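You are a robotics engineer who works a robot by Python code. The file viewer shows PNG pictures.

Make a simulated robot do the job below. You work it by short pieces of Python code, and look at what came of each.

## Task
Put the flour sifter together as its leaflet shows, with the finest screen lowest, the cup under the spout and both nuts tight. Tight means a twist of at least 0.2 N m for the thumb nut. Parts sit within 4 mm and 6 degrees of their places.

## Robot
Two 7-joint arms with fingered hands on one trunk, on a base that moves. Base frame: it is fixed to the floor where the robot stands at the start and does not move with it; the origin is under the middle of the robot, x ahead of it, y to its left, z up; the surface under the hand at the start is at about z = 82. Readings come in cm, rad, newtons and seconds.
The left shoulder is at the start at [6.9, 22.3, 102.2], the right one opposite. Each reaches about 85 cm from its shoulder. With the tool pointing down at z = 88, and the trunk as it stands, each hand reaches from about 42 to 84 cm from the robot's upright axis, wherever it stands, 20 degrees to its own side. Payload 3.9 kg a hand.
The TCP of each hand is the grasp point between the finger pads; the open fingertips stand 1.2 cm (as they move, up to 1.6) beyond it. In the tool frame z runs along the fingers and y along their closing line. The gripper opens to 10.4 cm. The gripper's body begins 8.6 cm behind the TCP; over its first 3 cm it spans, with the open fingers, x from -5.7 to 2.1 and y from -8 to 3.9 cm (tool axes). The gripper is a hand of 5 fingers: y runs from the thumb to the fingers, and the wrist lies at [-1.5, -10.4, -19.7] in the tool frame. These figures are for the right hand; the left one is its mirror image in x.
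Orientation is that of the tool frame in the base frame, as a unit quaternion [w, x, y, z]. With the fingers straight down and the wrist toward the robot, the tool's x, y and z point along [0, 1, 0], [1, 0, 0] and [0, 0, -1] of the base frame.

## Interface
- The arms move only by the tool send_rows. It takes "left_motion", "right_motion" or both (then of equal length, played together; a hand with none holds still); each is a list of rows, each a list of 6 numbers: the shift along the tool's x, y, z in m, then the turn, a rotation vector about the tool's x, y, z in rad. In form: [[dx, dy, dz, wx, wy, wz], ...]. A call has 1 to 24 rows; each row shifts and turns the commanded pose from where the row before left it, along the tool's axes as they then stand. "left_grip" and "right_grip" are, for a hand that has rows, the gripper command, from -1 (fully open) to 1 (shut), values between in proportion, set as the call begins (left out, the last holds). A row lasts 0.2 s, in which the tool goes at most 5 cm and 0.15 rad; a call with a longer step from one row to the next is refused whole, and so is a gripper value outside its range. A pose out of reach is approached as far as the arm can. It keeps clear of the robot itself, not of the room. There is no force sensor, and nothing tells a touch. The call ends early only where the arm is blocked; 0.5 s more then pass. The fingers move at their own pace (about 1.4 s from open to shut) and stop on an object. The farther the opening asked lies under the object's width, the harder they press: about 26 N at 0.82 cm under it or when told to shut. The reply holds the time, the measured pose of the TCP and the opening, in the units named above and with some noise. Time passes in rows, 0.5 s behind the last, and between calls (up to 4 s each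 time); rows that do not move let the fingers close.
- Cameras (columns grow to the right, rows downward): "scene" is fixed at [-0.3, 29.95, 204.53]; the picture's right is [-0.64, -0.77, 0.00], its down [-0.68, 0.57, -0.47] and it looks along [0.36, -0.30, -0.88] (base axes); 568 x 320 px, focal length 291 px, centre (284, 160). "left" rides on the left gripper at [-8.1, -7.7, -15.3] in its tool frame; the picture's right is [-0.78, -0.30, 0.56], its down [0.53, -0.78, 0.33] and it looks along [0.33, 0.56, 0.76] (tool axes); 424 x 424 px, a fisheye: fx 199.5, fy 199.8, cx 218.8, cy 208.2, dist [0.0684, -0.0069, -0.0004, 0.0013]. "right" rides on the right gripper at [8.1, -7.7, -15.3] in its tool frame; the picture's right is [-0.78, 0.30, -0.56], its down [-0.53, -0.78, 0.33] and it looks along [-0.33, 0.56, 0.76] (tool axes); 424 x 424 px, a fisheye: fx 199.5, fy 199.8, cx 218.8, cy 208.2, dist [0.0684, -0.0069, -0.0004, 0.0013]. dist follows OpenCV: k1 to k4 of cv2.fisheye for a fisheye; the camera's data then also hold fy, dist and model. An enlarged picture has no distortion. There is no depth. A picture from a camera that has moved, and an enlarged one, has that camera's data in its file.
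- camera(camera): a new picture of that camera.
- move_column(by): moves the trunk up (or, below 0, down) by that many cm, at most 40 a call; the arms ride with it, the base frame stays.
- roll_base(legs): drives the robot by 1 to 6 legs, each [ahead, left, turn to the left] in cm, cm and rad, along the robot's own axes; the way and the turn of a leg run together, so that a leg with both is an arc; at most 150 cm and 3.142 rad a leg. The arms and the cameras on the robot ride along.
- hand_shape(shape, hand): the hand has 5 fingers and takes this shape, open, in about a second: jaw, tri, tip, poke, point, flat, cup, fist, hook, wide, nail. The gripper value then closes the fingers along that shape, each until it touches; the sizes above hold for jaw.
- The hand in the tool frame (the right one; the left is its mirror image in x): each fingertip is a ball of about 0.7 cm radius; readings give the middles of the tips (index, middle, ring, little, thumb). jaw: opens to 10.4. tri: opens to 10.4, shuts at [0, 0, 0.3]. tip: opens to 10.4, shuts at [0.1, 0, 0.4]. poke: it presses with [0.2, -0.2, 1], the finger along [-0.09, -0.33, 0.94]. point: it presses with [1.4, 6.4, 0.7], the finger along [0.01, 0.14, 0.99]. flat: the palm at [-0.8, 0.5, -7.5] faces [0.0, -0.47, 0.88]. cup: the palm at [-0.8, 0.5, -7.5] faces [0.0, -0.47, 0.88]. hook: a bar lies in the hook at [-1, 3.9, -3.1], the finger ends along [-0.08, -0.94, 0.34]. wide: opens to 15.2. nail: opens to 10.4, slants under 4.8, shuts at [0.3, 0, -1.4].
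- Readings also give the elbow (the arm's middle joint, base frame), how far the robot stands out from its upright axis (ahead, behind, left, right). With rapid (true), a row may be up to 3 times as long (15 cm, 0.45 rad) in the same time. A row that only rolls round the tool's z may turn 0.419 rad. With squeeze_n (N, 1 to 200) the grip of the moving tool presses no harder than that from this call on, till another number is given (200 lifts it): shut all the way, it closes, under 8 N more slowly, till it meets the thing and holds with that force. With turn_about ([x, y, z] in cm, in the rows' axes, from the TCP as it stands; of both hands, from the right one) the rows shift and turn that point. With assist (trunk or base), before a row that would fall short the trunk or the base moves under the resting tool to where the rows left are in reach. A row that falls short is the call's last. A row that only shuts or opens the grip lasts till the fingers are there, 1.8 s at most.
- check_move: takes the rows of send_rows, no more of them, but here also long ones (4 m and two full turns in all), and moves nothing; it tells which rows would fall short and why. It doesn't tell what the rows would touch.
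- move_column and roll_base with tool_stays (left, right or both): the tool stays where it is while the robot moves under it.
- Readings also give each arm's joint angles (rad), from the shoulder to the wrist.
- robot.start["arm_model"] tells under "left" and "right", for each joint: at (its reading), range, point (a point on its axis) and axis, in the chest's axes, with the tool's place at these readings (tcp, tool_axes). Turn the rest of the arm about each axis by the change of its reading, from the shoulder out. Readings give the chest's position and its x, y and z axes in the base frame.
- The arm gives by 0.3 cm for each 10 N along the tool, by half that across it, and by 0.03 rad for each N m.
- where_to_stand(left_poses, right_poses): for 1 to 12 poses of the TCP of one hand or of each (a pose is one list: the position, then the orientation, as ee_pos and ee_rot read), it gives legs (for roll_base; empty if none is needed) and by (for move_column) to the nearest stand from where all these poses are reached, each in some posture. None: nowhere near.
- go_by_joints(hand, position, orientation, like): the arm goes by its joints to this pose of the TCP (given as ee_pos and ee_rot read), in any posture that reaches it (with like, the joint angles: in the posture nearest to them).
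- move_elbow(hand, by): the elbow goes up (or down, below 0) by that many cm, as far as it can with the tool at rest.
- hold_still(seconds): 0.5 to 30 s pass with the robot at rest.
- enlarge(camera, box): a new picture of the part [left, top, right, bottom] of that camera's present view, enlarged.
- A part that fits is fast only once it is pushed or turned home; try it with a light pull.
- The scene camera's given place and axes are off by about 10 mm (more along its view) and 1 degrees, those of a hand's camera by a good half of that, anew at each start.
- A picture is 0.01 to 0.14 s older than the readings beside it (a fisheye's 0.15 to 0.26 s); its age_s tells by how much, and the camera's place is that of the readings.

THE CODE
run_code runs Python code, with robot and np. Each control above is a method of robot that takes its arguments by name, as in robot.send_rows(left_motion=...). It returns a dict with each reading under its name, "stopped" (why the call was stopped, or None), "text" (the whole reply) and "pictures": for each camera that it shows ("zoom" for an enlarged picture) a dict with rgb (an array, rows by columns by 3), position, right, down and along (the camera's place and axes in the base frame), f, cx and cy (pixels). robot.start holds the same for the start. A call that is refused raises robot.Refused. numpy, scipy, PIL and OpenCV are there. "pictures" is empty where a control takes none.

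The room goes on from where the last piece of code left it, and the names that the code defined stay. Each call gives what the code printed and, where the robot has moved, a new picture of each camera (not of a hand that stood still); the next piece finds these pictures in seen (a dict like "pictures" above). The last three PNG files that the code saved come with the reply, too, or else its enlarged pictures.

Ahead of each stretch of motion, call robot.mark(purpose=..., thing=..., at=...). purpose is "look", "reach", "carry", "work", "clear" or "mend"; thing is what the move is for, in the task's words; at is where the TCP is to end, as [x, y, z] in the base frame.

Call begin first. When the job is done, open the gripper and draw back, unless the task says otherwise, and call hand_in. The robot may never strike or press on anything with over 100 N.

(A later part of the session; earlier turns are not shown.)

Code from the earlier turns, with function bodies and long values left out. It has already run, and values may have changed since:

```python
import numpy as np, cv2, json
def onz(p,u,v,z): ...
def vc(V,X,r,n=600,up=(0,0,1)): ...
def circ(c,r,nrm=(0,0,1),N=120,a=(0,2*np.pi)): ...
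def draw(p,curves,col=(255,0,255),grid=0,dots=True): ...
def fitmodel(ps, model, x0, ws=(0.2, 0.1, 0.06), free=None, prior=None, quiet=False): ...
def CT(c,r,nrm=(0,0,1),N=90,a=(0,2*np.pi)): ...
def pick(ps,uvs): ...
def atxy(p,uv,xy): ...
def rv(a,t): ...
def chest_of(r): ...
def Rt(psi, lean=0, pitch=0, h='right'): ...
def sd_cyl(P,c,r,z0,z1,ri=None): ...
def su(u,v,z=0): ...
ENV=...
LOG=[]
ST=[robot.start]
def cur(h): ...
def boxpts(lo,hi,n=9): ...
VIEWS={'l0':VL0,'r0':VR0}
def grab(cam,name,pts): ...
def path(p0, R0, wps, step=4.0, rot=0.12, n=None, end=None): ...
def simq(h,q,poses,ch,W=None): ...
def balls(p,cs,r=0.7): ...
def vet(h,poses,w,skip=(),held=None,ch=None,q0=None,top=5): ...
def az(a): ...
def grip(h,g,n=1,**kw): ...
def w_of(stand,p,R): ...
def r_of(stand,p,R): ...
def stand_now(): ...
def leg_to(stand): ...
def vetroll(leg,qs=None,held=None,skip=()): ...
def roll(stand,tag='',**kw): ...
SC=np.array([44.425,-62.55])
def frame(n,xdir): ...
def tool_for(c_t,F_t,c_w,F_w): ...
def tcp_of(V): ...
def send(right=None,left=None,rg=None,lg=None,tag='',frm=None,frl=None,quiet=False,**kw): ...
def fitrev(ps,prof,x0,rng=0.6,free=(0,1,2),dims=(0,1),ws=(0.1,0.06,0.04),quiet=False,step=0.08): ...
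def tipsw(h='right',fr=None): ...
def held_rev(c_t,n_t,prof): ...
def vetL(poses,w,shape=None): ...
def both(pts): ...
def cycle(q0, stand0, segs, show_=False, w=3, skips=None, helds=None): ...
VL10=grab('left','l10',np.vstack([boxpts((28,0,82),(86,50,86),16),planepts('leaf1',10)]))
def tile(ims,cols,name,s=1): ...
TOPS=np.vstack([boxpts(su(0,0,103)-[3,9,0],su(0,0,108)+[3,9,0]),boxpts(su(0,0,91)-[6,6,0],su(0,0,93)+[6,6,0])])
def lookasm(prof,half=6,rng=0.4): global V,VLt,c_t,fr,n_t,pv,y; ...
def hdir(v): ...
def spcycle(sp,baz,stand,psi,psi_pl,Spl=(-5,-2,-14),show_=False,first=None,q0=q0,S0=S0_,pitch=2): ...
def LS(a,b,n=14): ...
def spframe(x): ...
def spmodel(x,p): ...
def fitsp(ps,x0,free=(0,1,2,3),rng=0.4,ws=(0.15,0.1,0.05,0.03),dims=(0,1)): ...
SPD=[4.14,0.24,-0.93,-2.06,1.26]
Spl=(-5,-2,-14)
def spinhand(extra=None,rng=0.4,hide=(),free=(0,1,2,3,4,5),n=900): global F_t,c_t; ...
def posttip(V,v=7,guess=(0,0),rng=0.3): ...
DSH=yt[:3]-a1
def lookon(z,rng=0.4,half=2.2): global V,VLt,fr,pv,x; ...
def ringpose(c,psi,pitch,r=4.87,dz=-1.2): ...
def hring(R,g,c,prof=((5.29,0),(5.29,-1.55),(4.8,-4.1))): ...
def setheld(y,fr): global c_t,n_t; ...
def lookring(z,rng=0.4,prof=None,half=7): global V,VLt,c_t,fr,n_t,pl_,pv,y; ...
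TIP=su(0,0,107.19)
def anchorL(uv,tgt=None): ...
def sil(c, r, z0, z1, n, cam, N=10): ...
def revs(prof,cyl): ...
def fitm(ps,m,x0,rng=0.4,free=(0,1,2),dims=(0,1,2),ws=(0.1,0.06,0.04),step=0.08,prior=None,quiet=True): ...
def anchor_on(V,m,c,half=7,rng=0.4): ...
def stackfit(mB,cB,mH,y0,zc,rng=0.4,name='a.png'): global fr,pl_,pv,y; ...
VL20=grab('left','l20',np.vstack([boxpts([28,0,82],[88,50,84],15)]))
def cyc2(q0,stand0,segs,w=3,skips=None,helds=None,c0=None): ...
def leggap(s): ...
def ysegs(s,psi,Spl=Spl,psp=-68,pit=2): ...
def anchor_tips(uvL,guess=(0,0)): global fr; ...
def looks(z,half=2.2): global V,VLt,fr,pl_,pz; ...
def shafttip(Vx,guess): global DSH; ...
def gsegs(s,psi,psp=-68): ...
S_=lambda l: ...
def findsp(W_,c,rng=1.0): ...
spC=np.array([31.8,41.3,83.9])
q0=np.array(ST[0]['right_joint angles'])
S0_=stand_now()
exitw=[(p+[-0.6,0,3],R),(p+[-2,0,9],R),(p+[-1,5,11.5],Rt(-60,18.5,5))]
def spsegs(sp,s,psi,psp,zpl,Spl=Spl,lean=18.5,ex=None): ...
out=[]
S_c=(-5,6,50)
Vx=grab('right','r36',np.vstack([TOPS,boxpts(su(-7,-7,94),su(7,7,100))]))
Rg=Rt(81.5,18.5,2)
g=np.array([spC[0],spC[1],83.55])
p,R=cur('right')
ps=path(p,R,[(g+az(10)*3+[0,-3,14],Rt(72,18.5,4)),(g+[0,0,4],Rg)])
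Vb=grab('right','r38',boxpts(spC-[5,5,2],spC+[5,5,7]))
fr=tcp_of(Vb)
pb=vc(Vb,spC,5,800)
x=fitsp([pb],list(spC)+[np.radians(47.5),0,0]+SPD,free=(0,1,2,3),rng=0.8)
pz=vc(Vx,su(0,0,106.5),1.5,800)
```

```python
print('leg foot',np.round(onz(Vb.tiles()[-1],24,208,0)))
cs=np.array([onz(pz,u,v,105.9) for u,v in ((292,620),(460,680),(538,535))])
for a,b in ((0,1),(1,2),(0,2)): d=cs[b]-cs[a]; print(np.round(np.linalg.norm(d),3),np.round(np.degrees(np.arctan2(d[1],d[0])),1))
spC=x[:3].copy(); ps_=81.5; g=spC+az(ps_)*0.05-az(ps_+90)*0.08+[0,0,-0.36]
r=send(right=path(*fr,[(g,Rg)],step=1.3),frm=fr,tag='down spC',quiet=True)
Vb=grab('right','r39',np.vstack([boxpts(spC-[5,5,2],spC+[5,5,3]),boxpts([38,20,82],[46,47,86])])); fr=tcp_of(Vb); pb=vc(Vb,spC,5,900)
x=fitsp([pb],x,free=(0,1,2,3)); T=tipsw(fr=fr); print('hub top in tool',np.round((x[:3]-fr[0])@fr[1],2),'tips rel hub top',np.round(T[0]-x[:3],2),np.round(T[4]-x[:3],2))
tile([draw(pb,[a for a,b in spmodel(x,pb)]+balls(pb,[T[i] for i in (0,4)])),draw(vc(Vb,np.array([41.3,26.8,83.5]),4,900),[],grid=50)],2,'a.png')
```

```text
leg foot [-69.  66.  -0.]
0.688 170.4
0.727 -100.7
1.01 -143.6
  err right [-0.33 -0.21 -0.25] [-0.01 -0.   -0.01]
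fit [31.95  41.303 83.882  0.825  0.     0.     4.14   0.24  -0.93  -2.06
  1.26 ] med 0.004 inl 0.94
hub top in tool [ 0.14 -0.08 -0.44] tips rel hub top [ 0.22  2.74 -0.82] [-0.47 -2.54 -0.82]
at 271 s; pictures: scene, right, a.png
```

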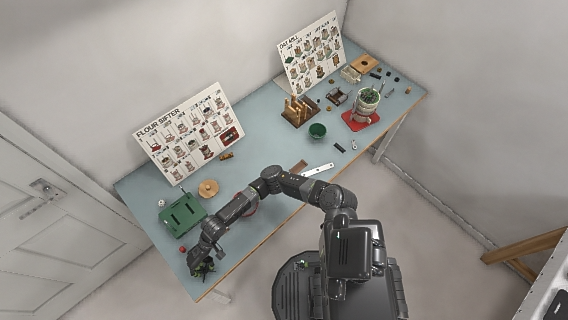

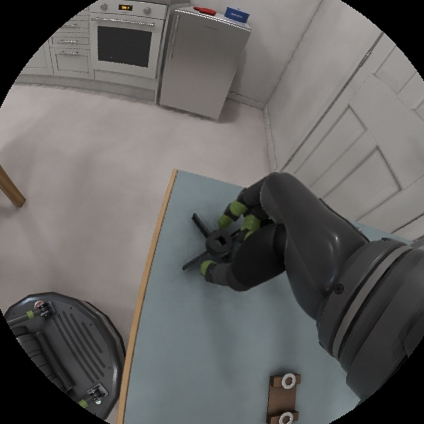

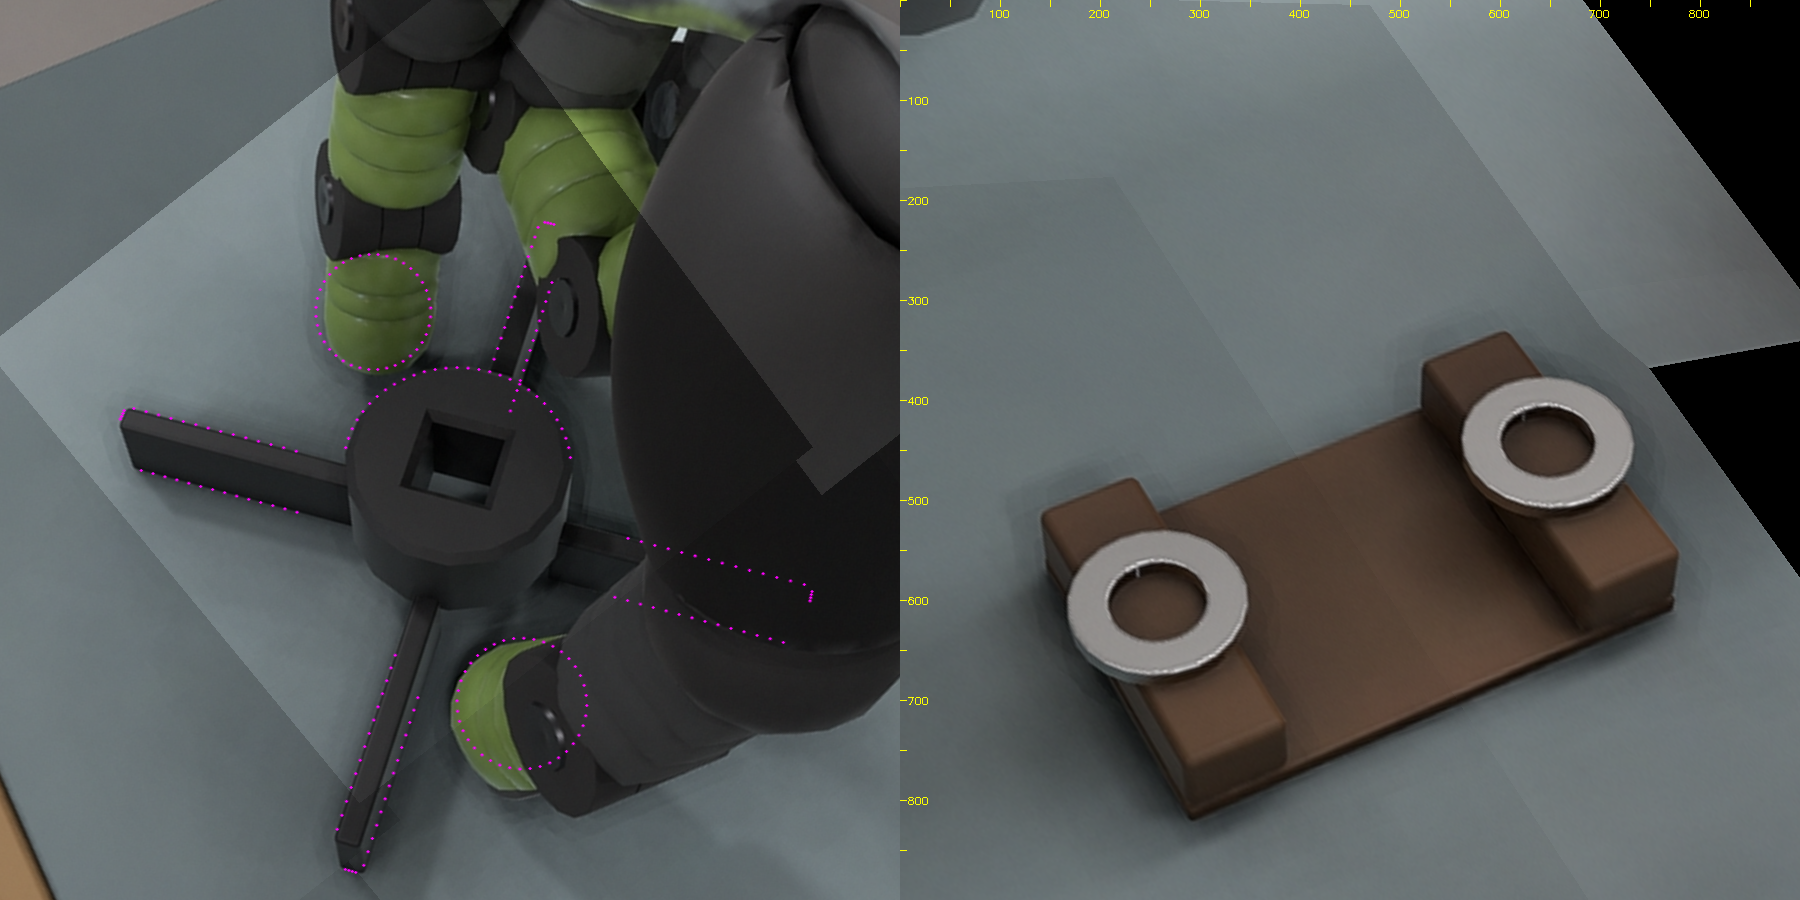

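```python
p,R=fr
r=send(right=[(p+[0,0,0.22],R)],frm=fr,tag='fine',quiet=True)
grip('right',1.0,squeeze_n=10)
Vb=grab('right','r40',boxpts(spC-[5,5,2],spC+[5,5,3])); fr=tcp_of(Vb); pb=vc(Vb,spC,5,900); pb['hide']=(3,)
x=fitsp([pb],x,free=(0,1,2,3),rng=0.4); c_t=(x[:3]-fr[0])@fr[1]; F_t=fr[1].T@spframe(x)@rv([0,0,1],np.pi/2); print(np.round(c_t,2),np.degrees(x[3]))
tile([draw(pb,[a for a,b in spmodel(x,pb)])],1,'a.png')
hsp=held_rev(c_t,F_t[:,2],[(4.15,-2.06),(4.15,-0.93),(1.26,0)])
p,R=cur('right'); Fw=frame(np.array([0,0,1.]),az(-10.5))
tgP=tool_for(c_t,F_t,su(-0.3,0.3,112),Fw); hiS=w_of(stand_now(),*r_of(Spl,*tgP)); print(hiS[0],np.degrees(np.arctan2(tgP[1][1,1],tgP[1][0,1])))
ps=path(p,R,[(p+[0,0,1.5],R),(p+[0,0,5],R),(p+[6,-4,17],Rt(60,18.5,2)),hiS],step=3.8)
q=vet('right',ps,2.2,held=hsp); vetroll(leg_to(Spl),{'right':q},hsp)
```

```text
err right [-0.23  0.06 -0.13] [-0.06  0.03  0.02]
grip t 273.0 None w 1.99 [[0.03, 1.68, 0.48], [-0.91, -0.41, -5.26], [-2.49, -0.73, -6.1], [-3.59, -0.67, -6.6], [-0.07, -1.77, 0.31]]
fit [31.999 41.353 83.948  0.83   0.     0.     4.14   0.24  -0.93  -2.06
  1.26 ] med 0.006 inl 0.95
[ 0.05 -0.07 -0.38] 47.56468882509282
[ 70.60338941  24.11766603 111.62122247] -67.19376612673645
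  rows 17 margin 0.37 (row 13 j6) dq 0.13 q [1.42, 0.86, -0.72, 1.26, 0.69, -1.58, 1.1] sw 52 elb [46.0, -5.0, 113.0] [(0.9, 'table', 'held', 0), (5.6, 'knob', 'little', 0), (6.7, 'hopper', 'elbow', 0), (8.8, 'oatp2', 'held', 8), (10.4, 'oatp1', 'held', 11)]
  roll [-2.52, -8.03, -1.12] chest gap 10.4 [(3.1, 'shaft', 'right', 'held', 14), (3.4, 'postL', 'right', 'held', 14), (4.3, 'postR', 'right', 'held', 15), (9.7, 'leaf1', 'right', 'held', 3)]
at 273 s; pictures: scene, right, a.png
```

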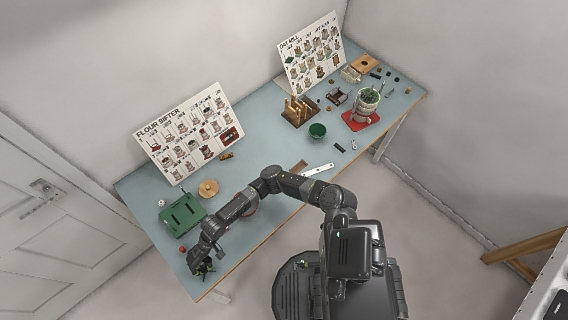

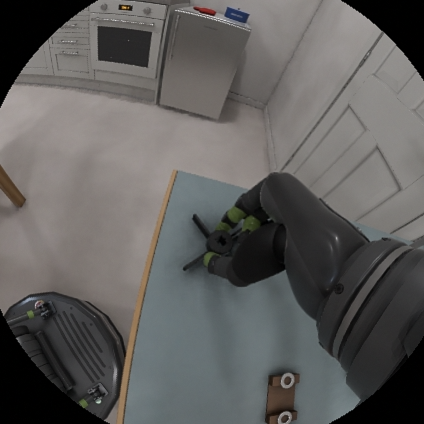

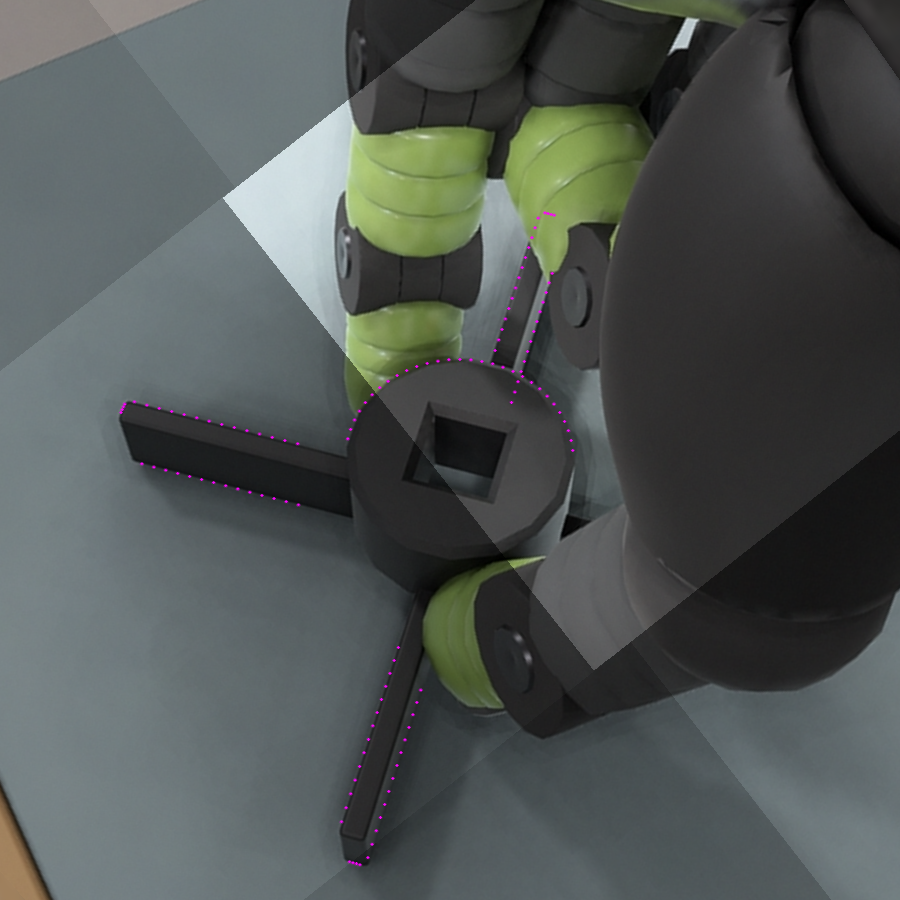

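```python
robot.mark(purpose='carry',thing='third sweeper',at=[float(v) for v in su(0,0,100.2)])
r=send(right=ps,frm=(p,R),tag='lift spC',quiet=True); print(r['right_width'])
V,pv,x,fr=spinhand(hide=(2,)); c_t=(x[:3]-fr[0])@fr[1]; F_t=fr[1].T@spframe(x); im0=draw(pv,[a for a,b in spmodel(x,pv)])
if r['right_width']>1.5:
    roll(Spl)
    V,pv,x,fr=spinhand(extra=TOPS,hide=(2,),rng=0.1)
    VLt=grab('left','tmpl',np.vstack([TOPS,boxpts(su(-8,-4,104),su(5,4,114))]))
    pl_=vc(VLt,su(0,0,109),5.5,900)
    tile([draw(pv,[a for a,b in spmodel(x,pv)],grid=50),draw(pl_,[],grid=50)],2,'a.png')
tile([im0],1,'b.png',0.6)
```

```text
err right [ 0.15  0.13 -0.17] [0.04 0.1  0.16]
2.01
fit [ 7.07320e+01  2.40760e+01  1.11971e+02  9.41000e-01  5.00000e-03
  1.60000e-02  4.14000e+00  2.40000e-01 -9.30000e-01 -2.06000e+00
  1.26000e+00] med 0.004 inl 0.96
in tool [ 0.06 -0.04 -0.4 ] [ 0.335  0.038 -0.941] az 53.9 tilt 1.0
t 280.6 stopped None base [-4.72, -2.23, -0.224] chest [-6.28, -1.94, 116.2]
  stand [ -4.72  -2.23 -12.83] right [45.96, -61.42, 111.47] w 2.02
fit [ 4.58780e+01 -6.13660e+01  1.12072e+02 -1.56000e-01  1.90000e-02
  1.20000e-02  4.14000e+00  2.40000e-01 -9.30000e-01 -2.06000e+00
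  1.26000e+00] med 0.005 inl 0.95
in tool [ 0.1  -0.06 -0.46] [ 0.34   0.031 -0.94 ] az -9.0 tilt 1.3
at 281 s; pictures: scene, right, left, a.png, b.png
```

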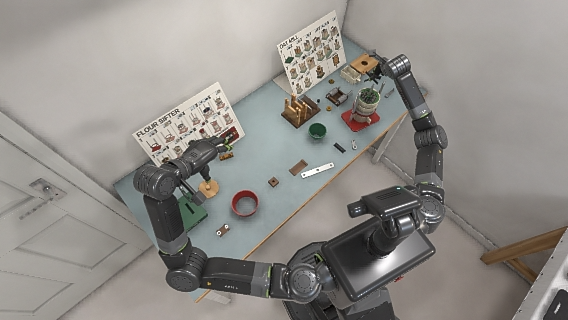

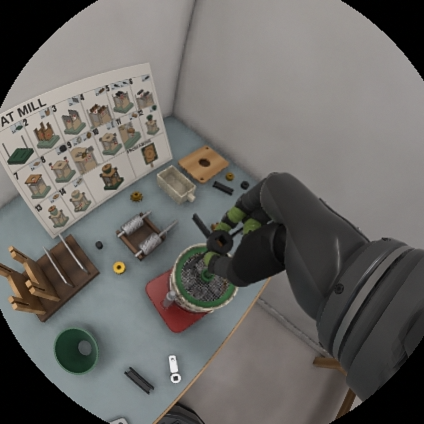

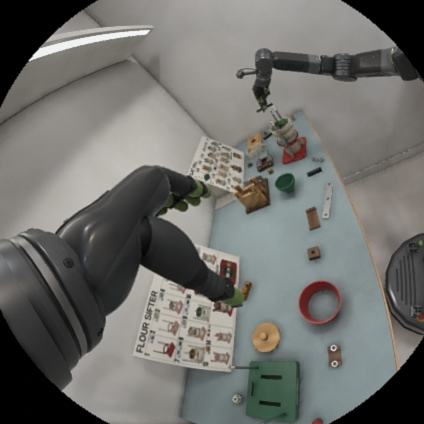

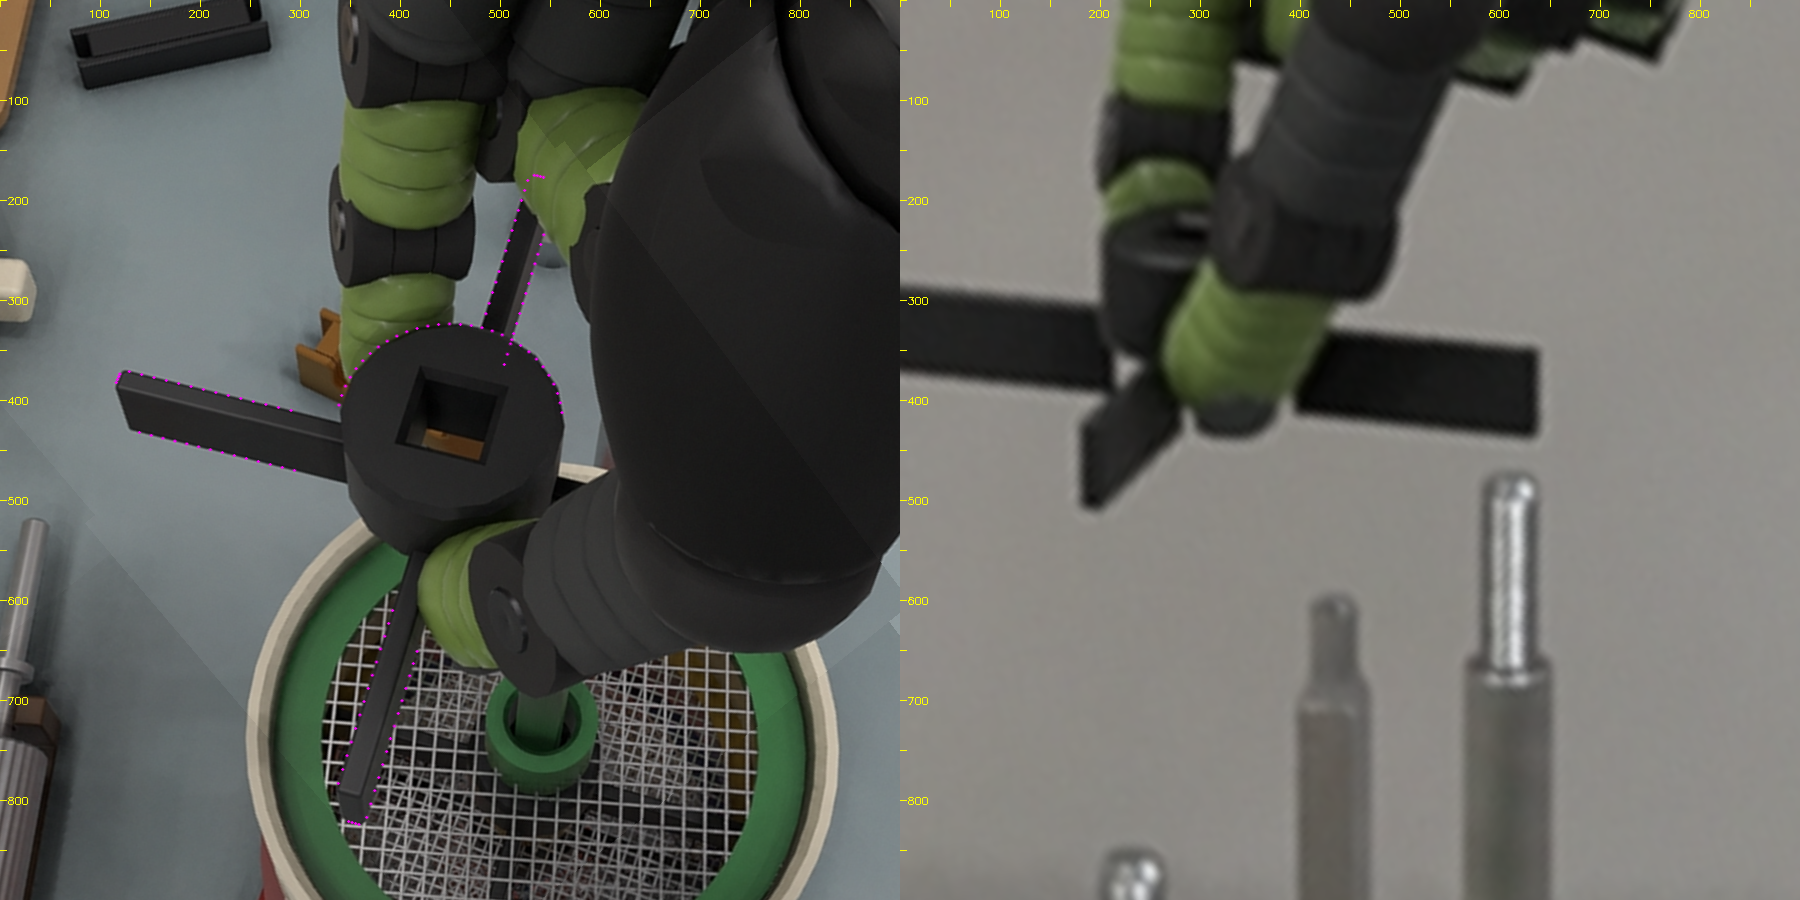

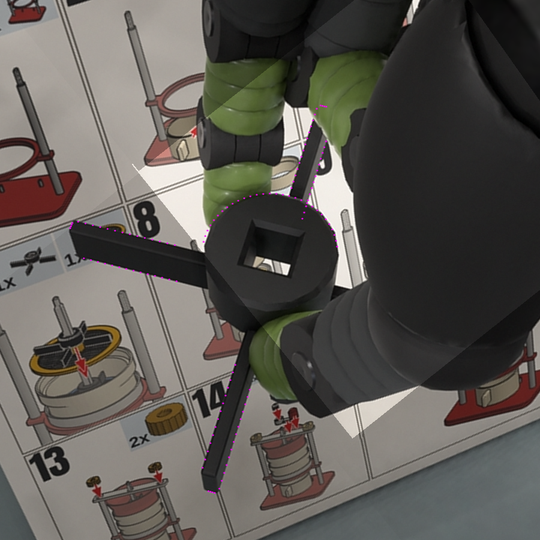

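```python
c_t=(x[:3]-fr[0])@fr[1]; F_t=fr[1].T@spframe(x)
im2=anchor_tips((434,599)); c=fr[0]+fr[1]@c_t
pv=vc(V,c-[0,0,0.7],5.2,900); pv['hide']=(2,); pl_=vc(VLt,su(1,0,109),6,900); pl_['hide']=(3,)
x2=fitsp([pv,pl_],list(c)+list(x[3:]),free=(0,1,2,3,4,5),rng=None,ws=(0.2,0.1,0.05,0.03))
print(np.round(c-TIP,2),np.round(x2[:3]-TIP,2),np.degrees(x2[3]))
tile([draw(pv,[a for a,b in spmodel(x2,pv)]),draw(pl_,[a for a,b in spmodel(x2,pl_)]+[circ(TIP,0.2,N=16)],grid=50)],2,'a.png')
```

```text
post seen at [-0.02  0.14  0.  ]
left shift [-0.19 -0.07  0.12]
fit [ 4.58830e+01 -6.17420e+01  1.12024e+02 -1.49000e-01 -6.00000e-03
 -3.00000e-03  4.14000e+00  2.40000e-01 -9.30000e-01 -2.06000e+00
  1.26000e+00] med 0.008 inl 0.82
[1.49 0.84 4.88] [1.46 0.81 4.83] -8.55317918981942
at 281 s; pictures: a.png
```

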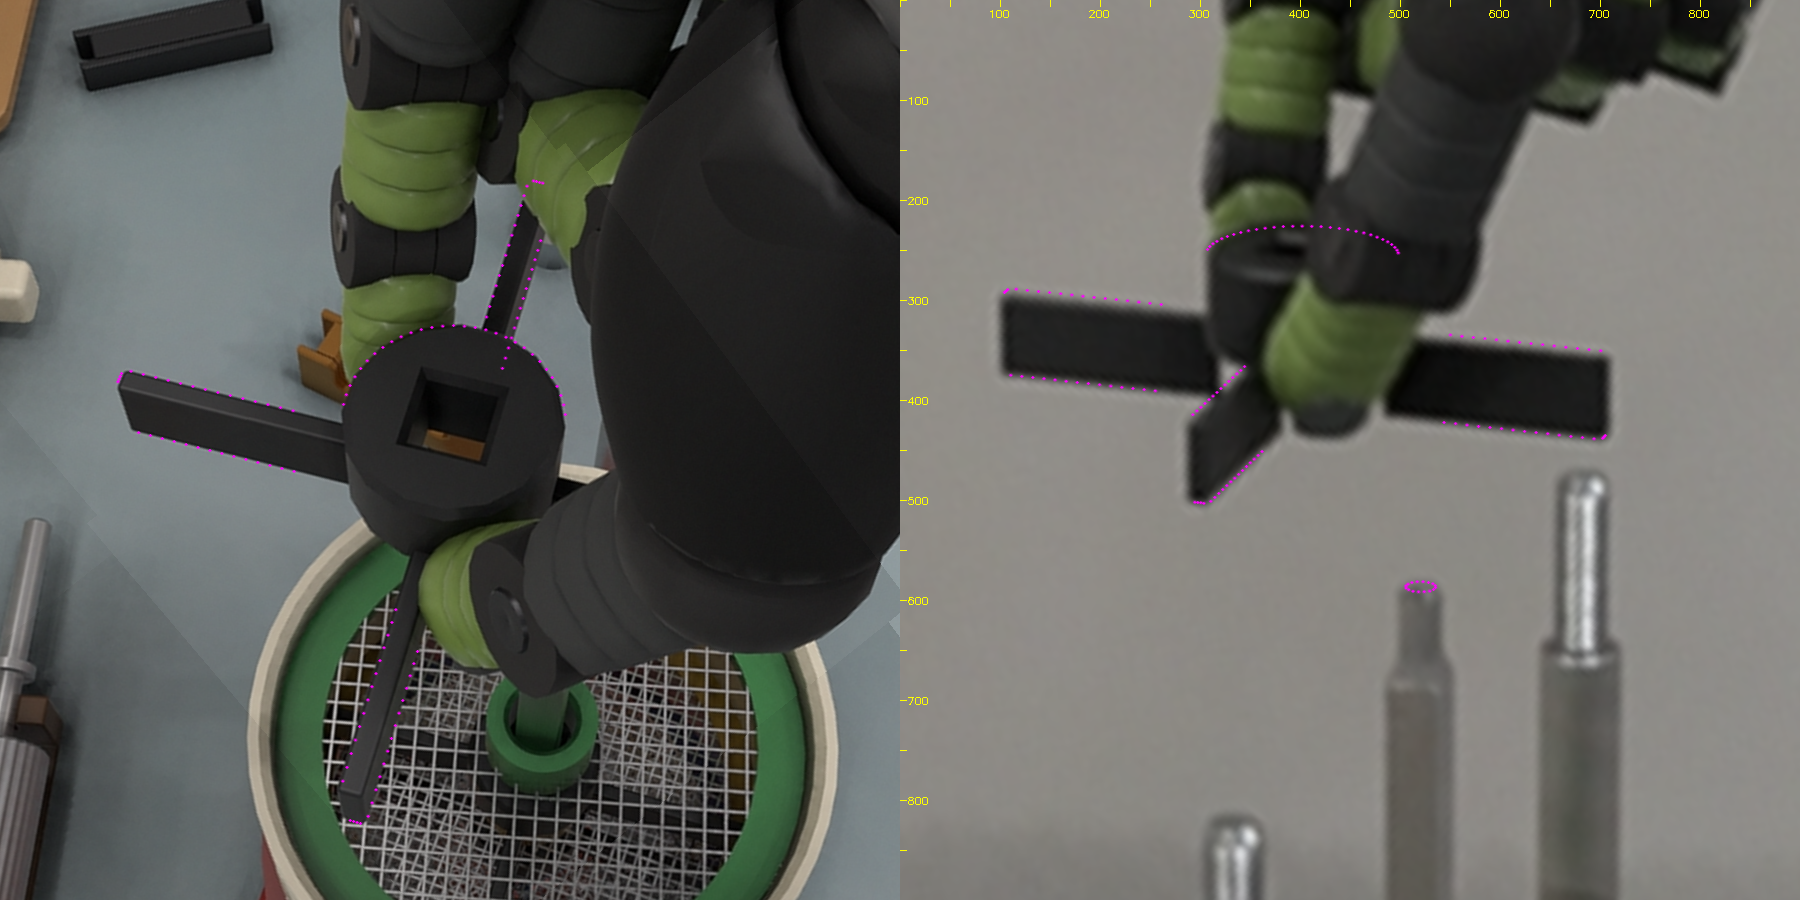

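```python
c_t=(x2[:3]-fr[0])@fr[1]; F_t=fr[1].T@spframe(x2)
p,R=fr; Rn=rv([0,0,1],np.radians(-1.6))@R; c=p+R@c_t; pn=c+[-1.40,-0.80,0]-Rn@c_t
r=send(right=path(p,R,[(pn+[0,0,-3.2],Rn)],step=1.2),frm=fr,tag='spC over tip',quiet=True)
pz,pl_=lookon(107.5,rng=0.1)
a2,im2=posttip(V,guess=x[:2]-SC,rng=0.5); print('spider rel tip',np.round(x[:3]-a2-DSH,2))
```

```text
err right [-0.15  0.3  -0.28] [0.15 0.1  0.15]
fit [ 4.4416e+01 -6.2240e+01  1.0862e+02 -1.9500e-01  1.5000e-02  4.0000e-03
  4.1400e+00  2.4000e-01 -9.3000e-01 -2.0600e+00  1.2600e+00] med 0.005 inl 0.97
in tool [ 0.08 -0.04 -0.41] [ 0.331  0.035 -0.943] az -11.2 tilt 0.9
spider rel tip [0.09 0.03 1.43]
at 282 s; pictures: scene, right, a.png
```

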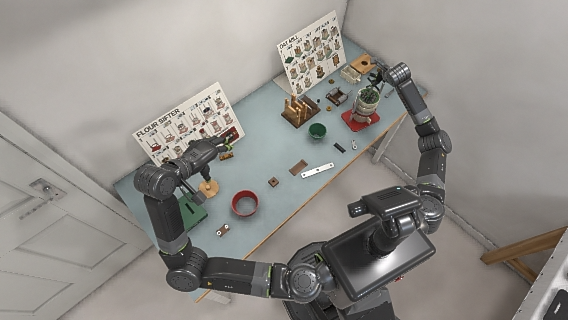

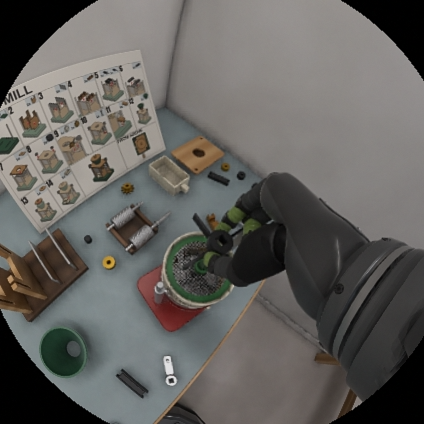

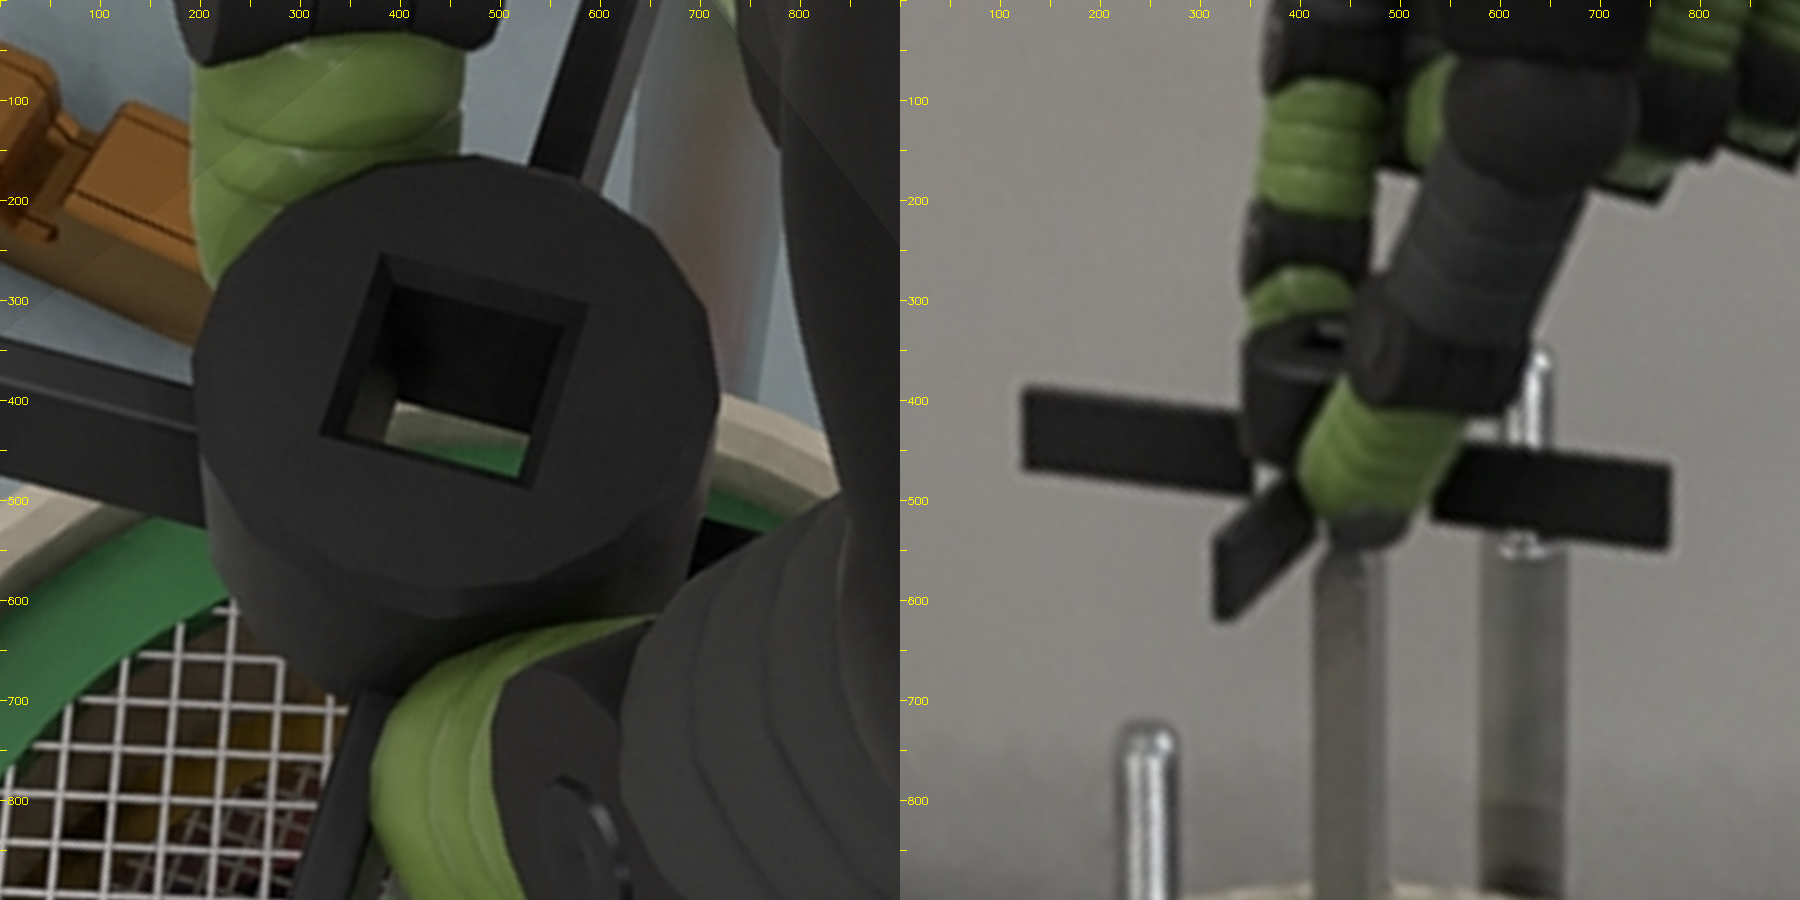

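```python
p,R=fr; d=np.array([-0.04,-0.02,0])
ps=[(p+d+[0,0,-z_],R) for z_ in (0.3,0.7,1.1,1.5,1.9,2.4,3.0)]
r=send(right=ps,frm=fr,tag='spC on',quiet=True)
pz,pl_=lookon(104.5,rng=0.1)
```

```text
err right [-0.13 -0.08  0.07] [0.23 0.02 0.09]
fit [ 4.43620e+01 -6.23870e+01  1.05598e+02 -1.94000e-01  1.60000e-02
  6.00000e-03  4.14000e+00  2.40000e-01 -9.30000e-01 -2.06000e+00
  1.26000e+00] med 0.006 inl 0.96
in tool [ 0.08 -0.03 -0.39] [ 0.332  0.032 -0.943] az -11.1 tilt 1.0
at 284 s; pictures: scene, right, a.png
```

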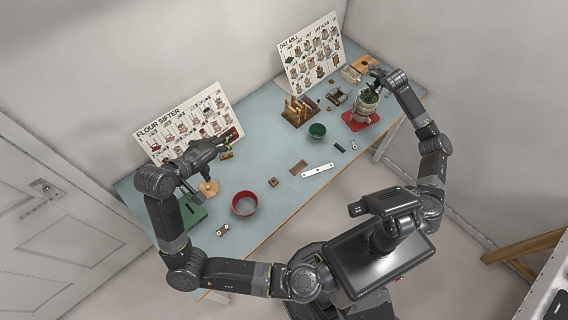

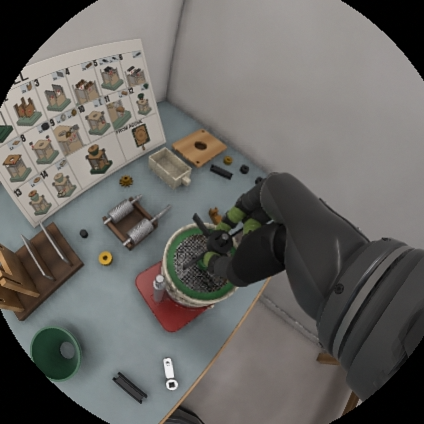

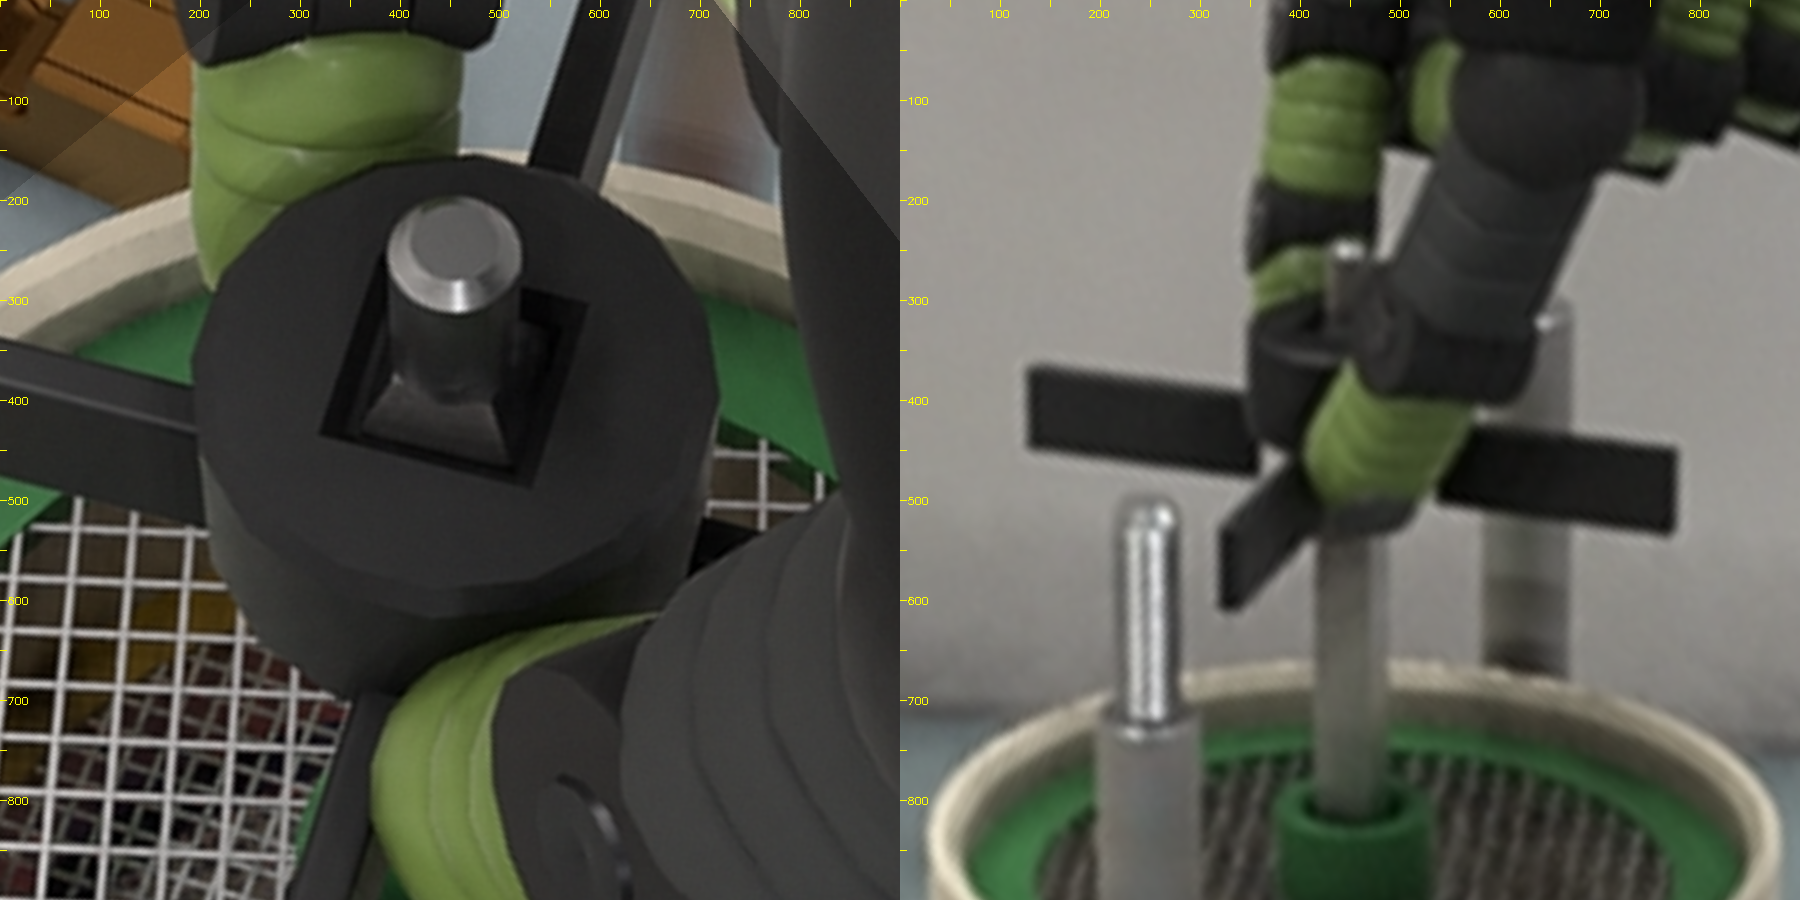

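```python
p,R=fr
ps=[(p+[0,0,-z_],R) for z_ in (0.5,1.5,2.7,3.8,4.5,4.85)]; vet('right',ps,2.2)
r=send(right=ps,frm=fr,tag='slide spC',quiet=True)
VL_a=grab('left','tmpl',boxpts(su(-8,-4,96),su(5,4,104)))
p,R=cur('right')
robot.mark(purpose='clear',thing='third sweeper',at=[float(v) for v in p+[-1,4,11]])
grip('right',0.27)
V,VLt,fr=both(np.vstack([TOPS,boxpts(su(-7,-7,95),su(7,7,103))]))
tile([draw(vc(VL_a,su(0,0,100),6,620),[],grid=50),draw(vc(VLt,su(0,0,100),6,620),[],grid=50),vc(V,su(0,0,100),6,620)],3,'a.png')
HP=np.array([43.7,13.1,86.8]); PH=[vc(W_,HP-[0,0,2],8,620) for W_ in (VL10,VL20,VIEWS['r37'])]
tile([draw(p_,[circ(HP,5.8)],grid=50) for p_ in PH],3,'b.png')
```

```text
rows 6 margin 0.52 (row 0 j6) dq 0.03 q [1.11, 0.95, -0.68, 1.39, 0.67, -1.41, 1.22] sw 59 elb [5.0, -54.0, 108.0] [(0.3, 'shaft', 'middle', 0), (1.5, 'postR', 'ring', 1), (1.9, 'ring1', 'thumb', 5), (2.2, 'sp1', 'thumb', 5), (3.4, 'postL', 'thumb', 3)]
  err right [0.08 0.14 0.1 ] [ 0.08 -0.22  0.01]
grip t 287.2 None w 3.81 [[-0.05, 2.66, 0.38], [-0.9, -0.35, -4.79], [-2.51, -0.73, -5.58], [-3.64, -0.71, -6.28], [0.0, -2.73, 0.25]]
at 287 s; pictures: scene, right, a.png, b.png
```

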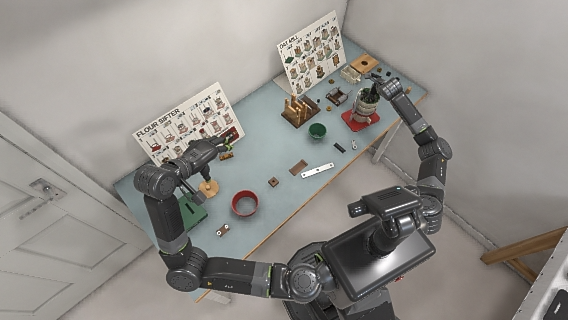

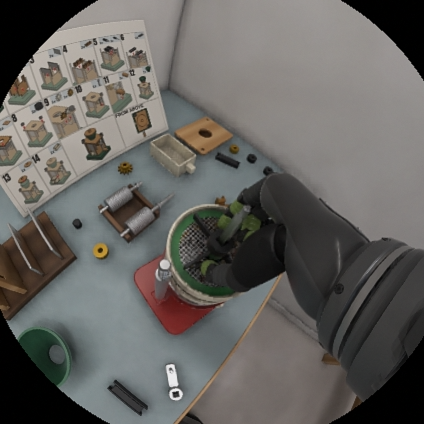

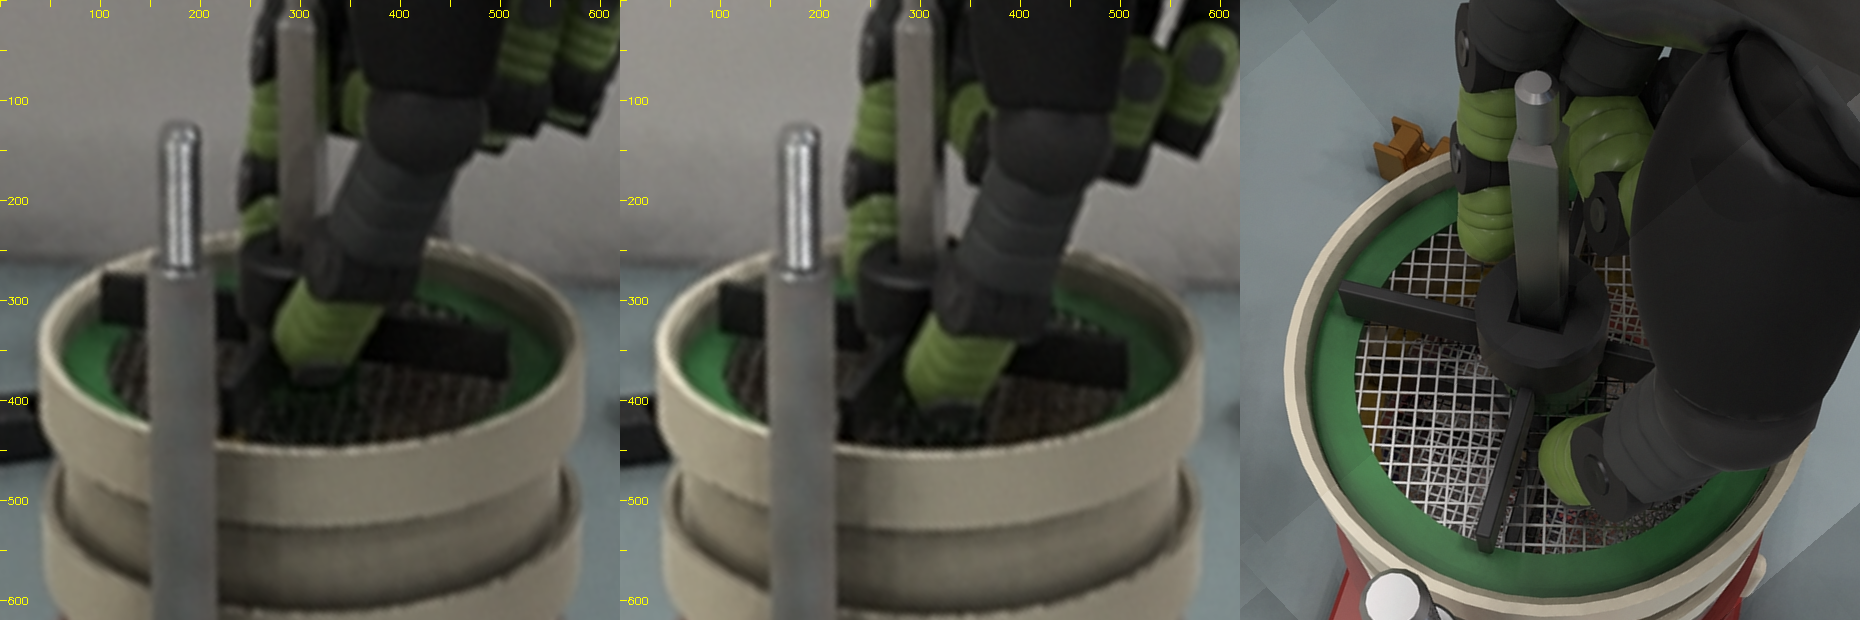

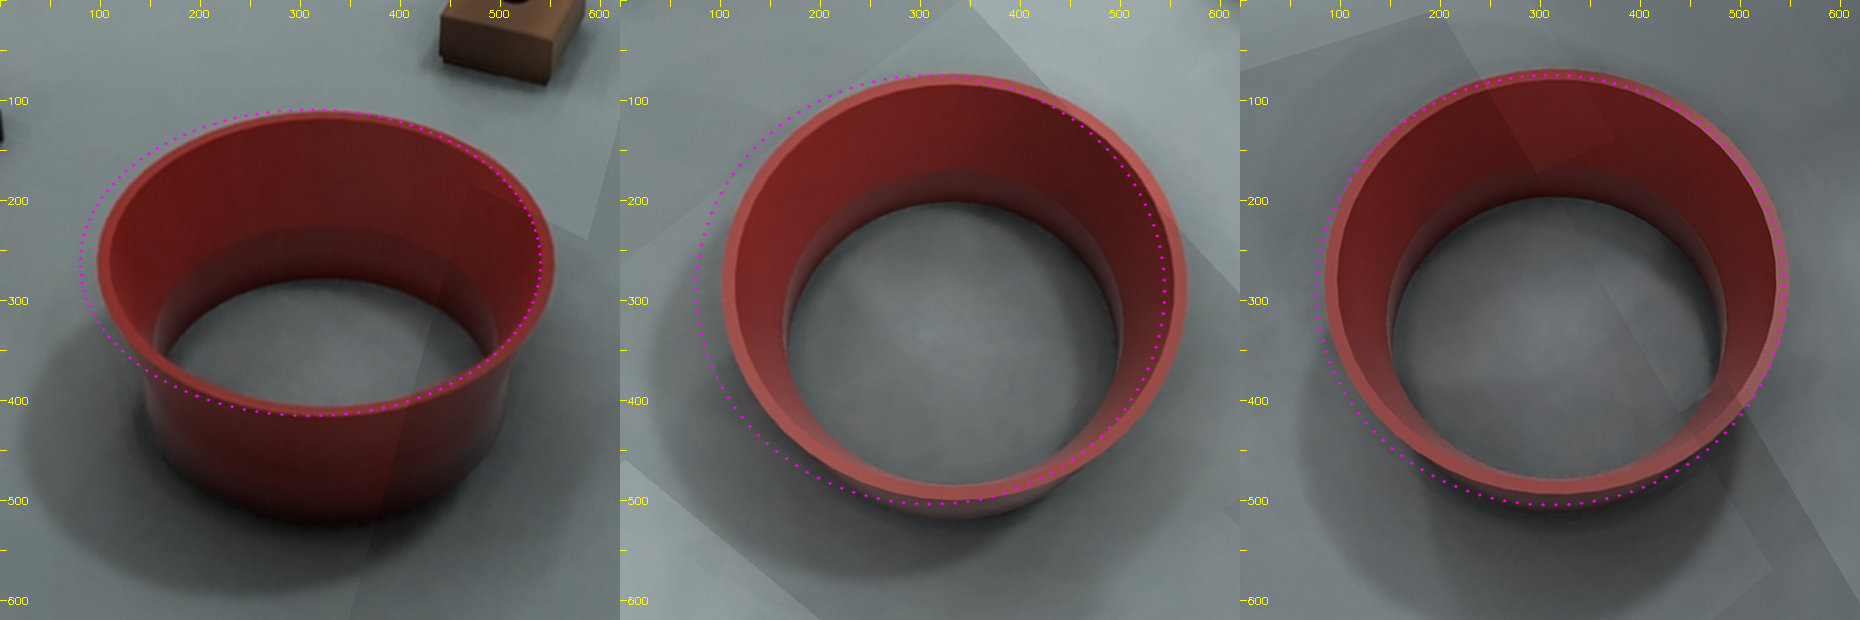

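```python
ENV['sp1']=lambda P:sd_cyl(P,SC,1.3,91.8,100.9)
def mh(x,p):
    return [CT(np.array([x[0],x[1],x[2]]),x[3],N=90),CT(np.array([x[0],x[1],x[2]]),x[4],N=90)]
for p_,c_ in zip(PH,([43.45,12.8],[43.35,12.65],[43.7,12.8])):
    yy=fitrev([p_],[(5.75,0),(5.42,0)],[c_[0],c_[1],86.8],rng=0.6,free=(0,1),quiet=True); xx=fitmodel([p_],mh,[yy[0],yy[1],86.8,5.75,5.42],(0.1,0.05,0.03),free=(0,1,3,4))
HPc=pick(PH,[(326,258),(334,283),(317,277)])
print('bottom',onz(PH[0],326,523,81.9),'inner bottom far',onz(PH[1],334,202,81.9),onz(PH[2],317,196,81.9),'break',[atxy(PH[1],(334,170),HPc[:2]+4.45*hdir(HPc-PH[1]['position'])[:2])])
for tag,r_,_ in LOG:
    if r_.get('right_shape')=='wide': print(tag,r_['time'],r_['right_ee_pos'],r_['right_ee_rot'],r_['right_width'],r_['right_fingertips'])
```

```text
fit [43.329 12.971 86.8    5.767  5.449] med 0.006 inl 0.94
fit [43.306 12.643 86.8    5.77   5.448] med 0.004 inl 0.98
fit [43.497 12.912 86.8    5.764  5.443] med 0.004 inl 0.98
[43.41 12.72 86.3 ] [0.07 0.13 0.15]
bottom [41.34653787 17.26190598 81.9       ] inner bottom far [46.24684008  9.2885009  81.9       ] [42.42972874  8.57301051 81.9       ] break [array([46.27,  9.3 , 83.86])]
wide 40.7 [56.16, -15.23, 99.67] [-0.002, 0.806, 0.592, 0.0] 15.04 [[0.62, 8.14, -1.29], [-1.12, 8.01, -1.21], [-2.77, 7.59, -1.22], [-4.66, 7.01, -2.97], [0.08, -8.31, -1.42]]
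to S_B 42.9 [51.89, -18.17, 99.79] [-0.001, 0.708, 0.706, -0.001] 15.15 [[0.57, 8.3, -1.35], [-1.16, 8.4, -1.28], [-2.79, 8.34, -1.68], [-4.51, 7.55, -3.57], [-0.05, -8.28, -1.48]]
funnel at 44.6 [53.56, -18.49, 85.33] [-0.001, 0.708, 0.706, -0.001] 12.74 [[0.61, 6.98, -0.4], [-1.16, 7.01, -0.34], [-2.79, 7.06, -0.64], [-4.28, 6.74, -2.71], [-0.05, -7.2, -0.54]]
grip 45.9 [53.57, -18.53, 85.37] [-0.002, 0.708, 0.706, 0.0] 9.83 [[0.62, 6.15, 0.2], [-1.21, 5.79, 0.35], [-2.8, 5.44, -0.02], [-4.29, 5.27, -1.7], [0.01, -5.9, 0.19]]
funnel lift 47.3 [53.53, -18.36, 89.45] [-0.001, 0.708, 0.706, -0.001] 10.31 [[0.64, 5.93, 0.22], [-1.19, 5.63, 0.41], [-2.7, 5.3, 0.0], [-4.29, 5.27, -1.7], [0.01, -5.9, 0.19]]
funnel over 52.3 [44.26, -62.32, 95.31] [-0.009, 0.757, 0.653, 0.013] 10.09 [[0.66, 5.91, 0.39], [-1.05, 5.57, 0.44], [-2.84, 5.24, 0.11], [-4.29, 5.27, -1.7], [-0.01, -5.95, 0.11]]
funnel down 53.8 [44.43, -62.34, 92.43] [-0.009, 0.757, 0.653, 0.013] 10.09 [[0.66, 5.91, 0.39], [-1.05, 5.57, 0.44], [-2.84, 5.24, 0.11], [-4.29, 5.27, -1.7], [-0.01, -5.95, 0.11]]
funnel release 57.2 [44.48, -61.97, 108.27] [0.011, 0.759, 0.651, 0.029] 11.9 [[0.59, 6.83, -0.09], [-1.06, 6.79, -0.21], [-2.76, 6.9, -0.46], [-4.23, 6.51, -2.52], [0.02, -6.93, -0.39]]
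to shaft 61.5 [43.96, -12.98, 99.94] [0.0, 0.697, 0.717, -0.001] 9.07 [[0.59, 5.12, 0.47], [-1.13, 5.19, 0.36], [-2.84, 5.15, -0.01], [-4.21, 5.0, -1.42], [-0.04, -5.27, 0.29]]
at 287 s; pictures: none, as the robot has not moved
```

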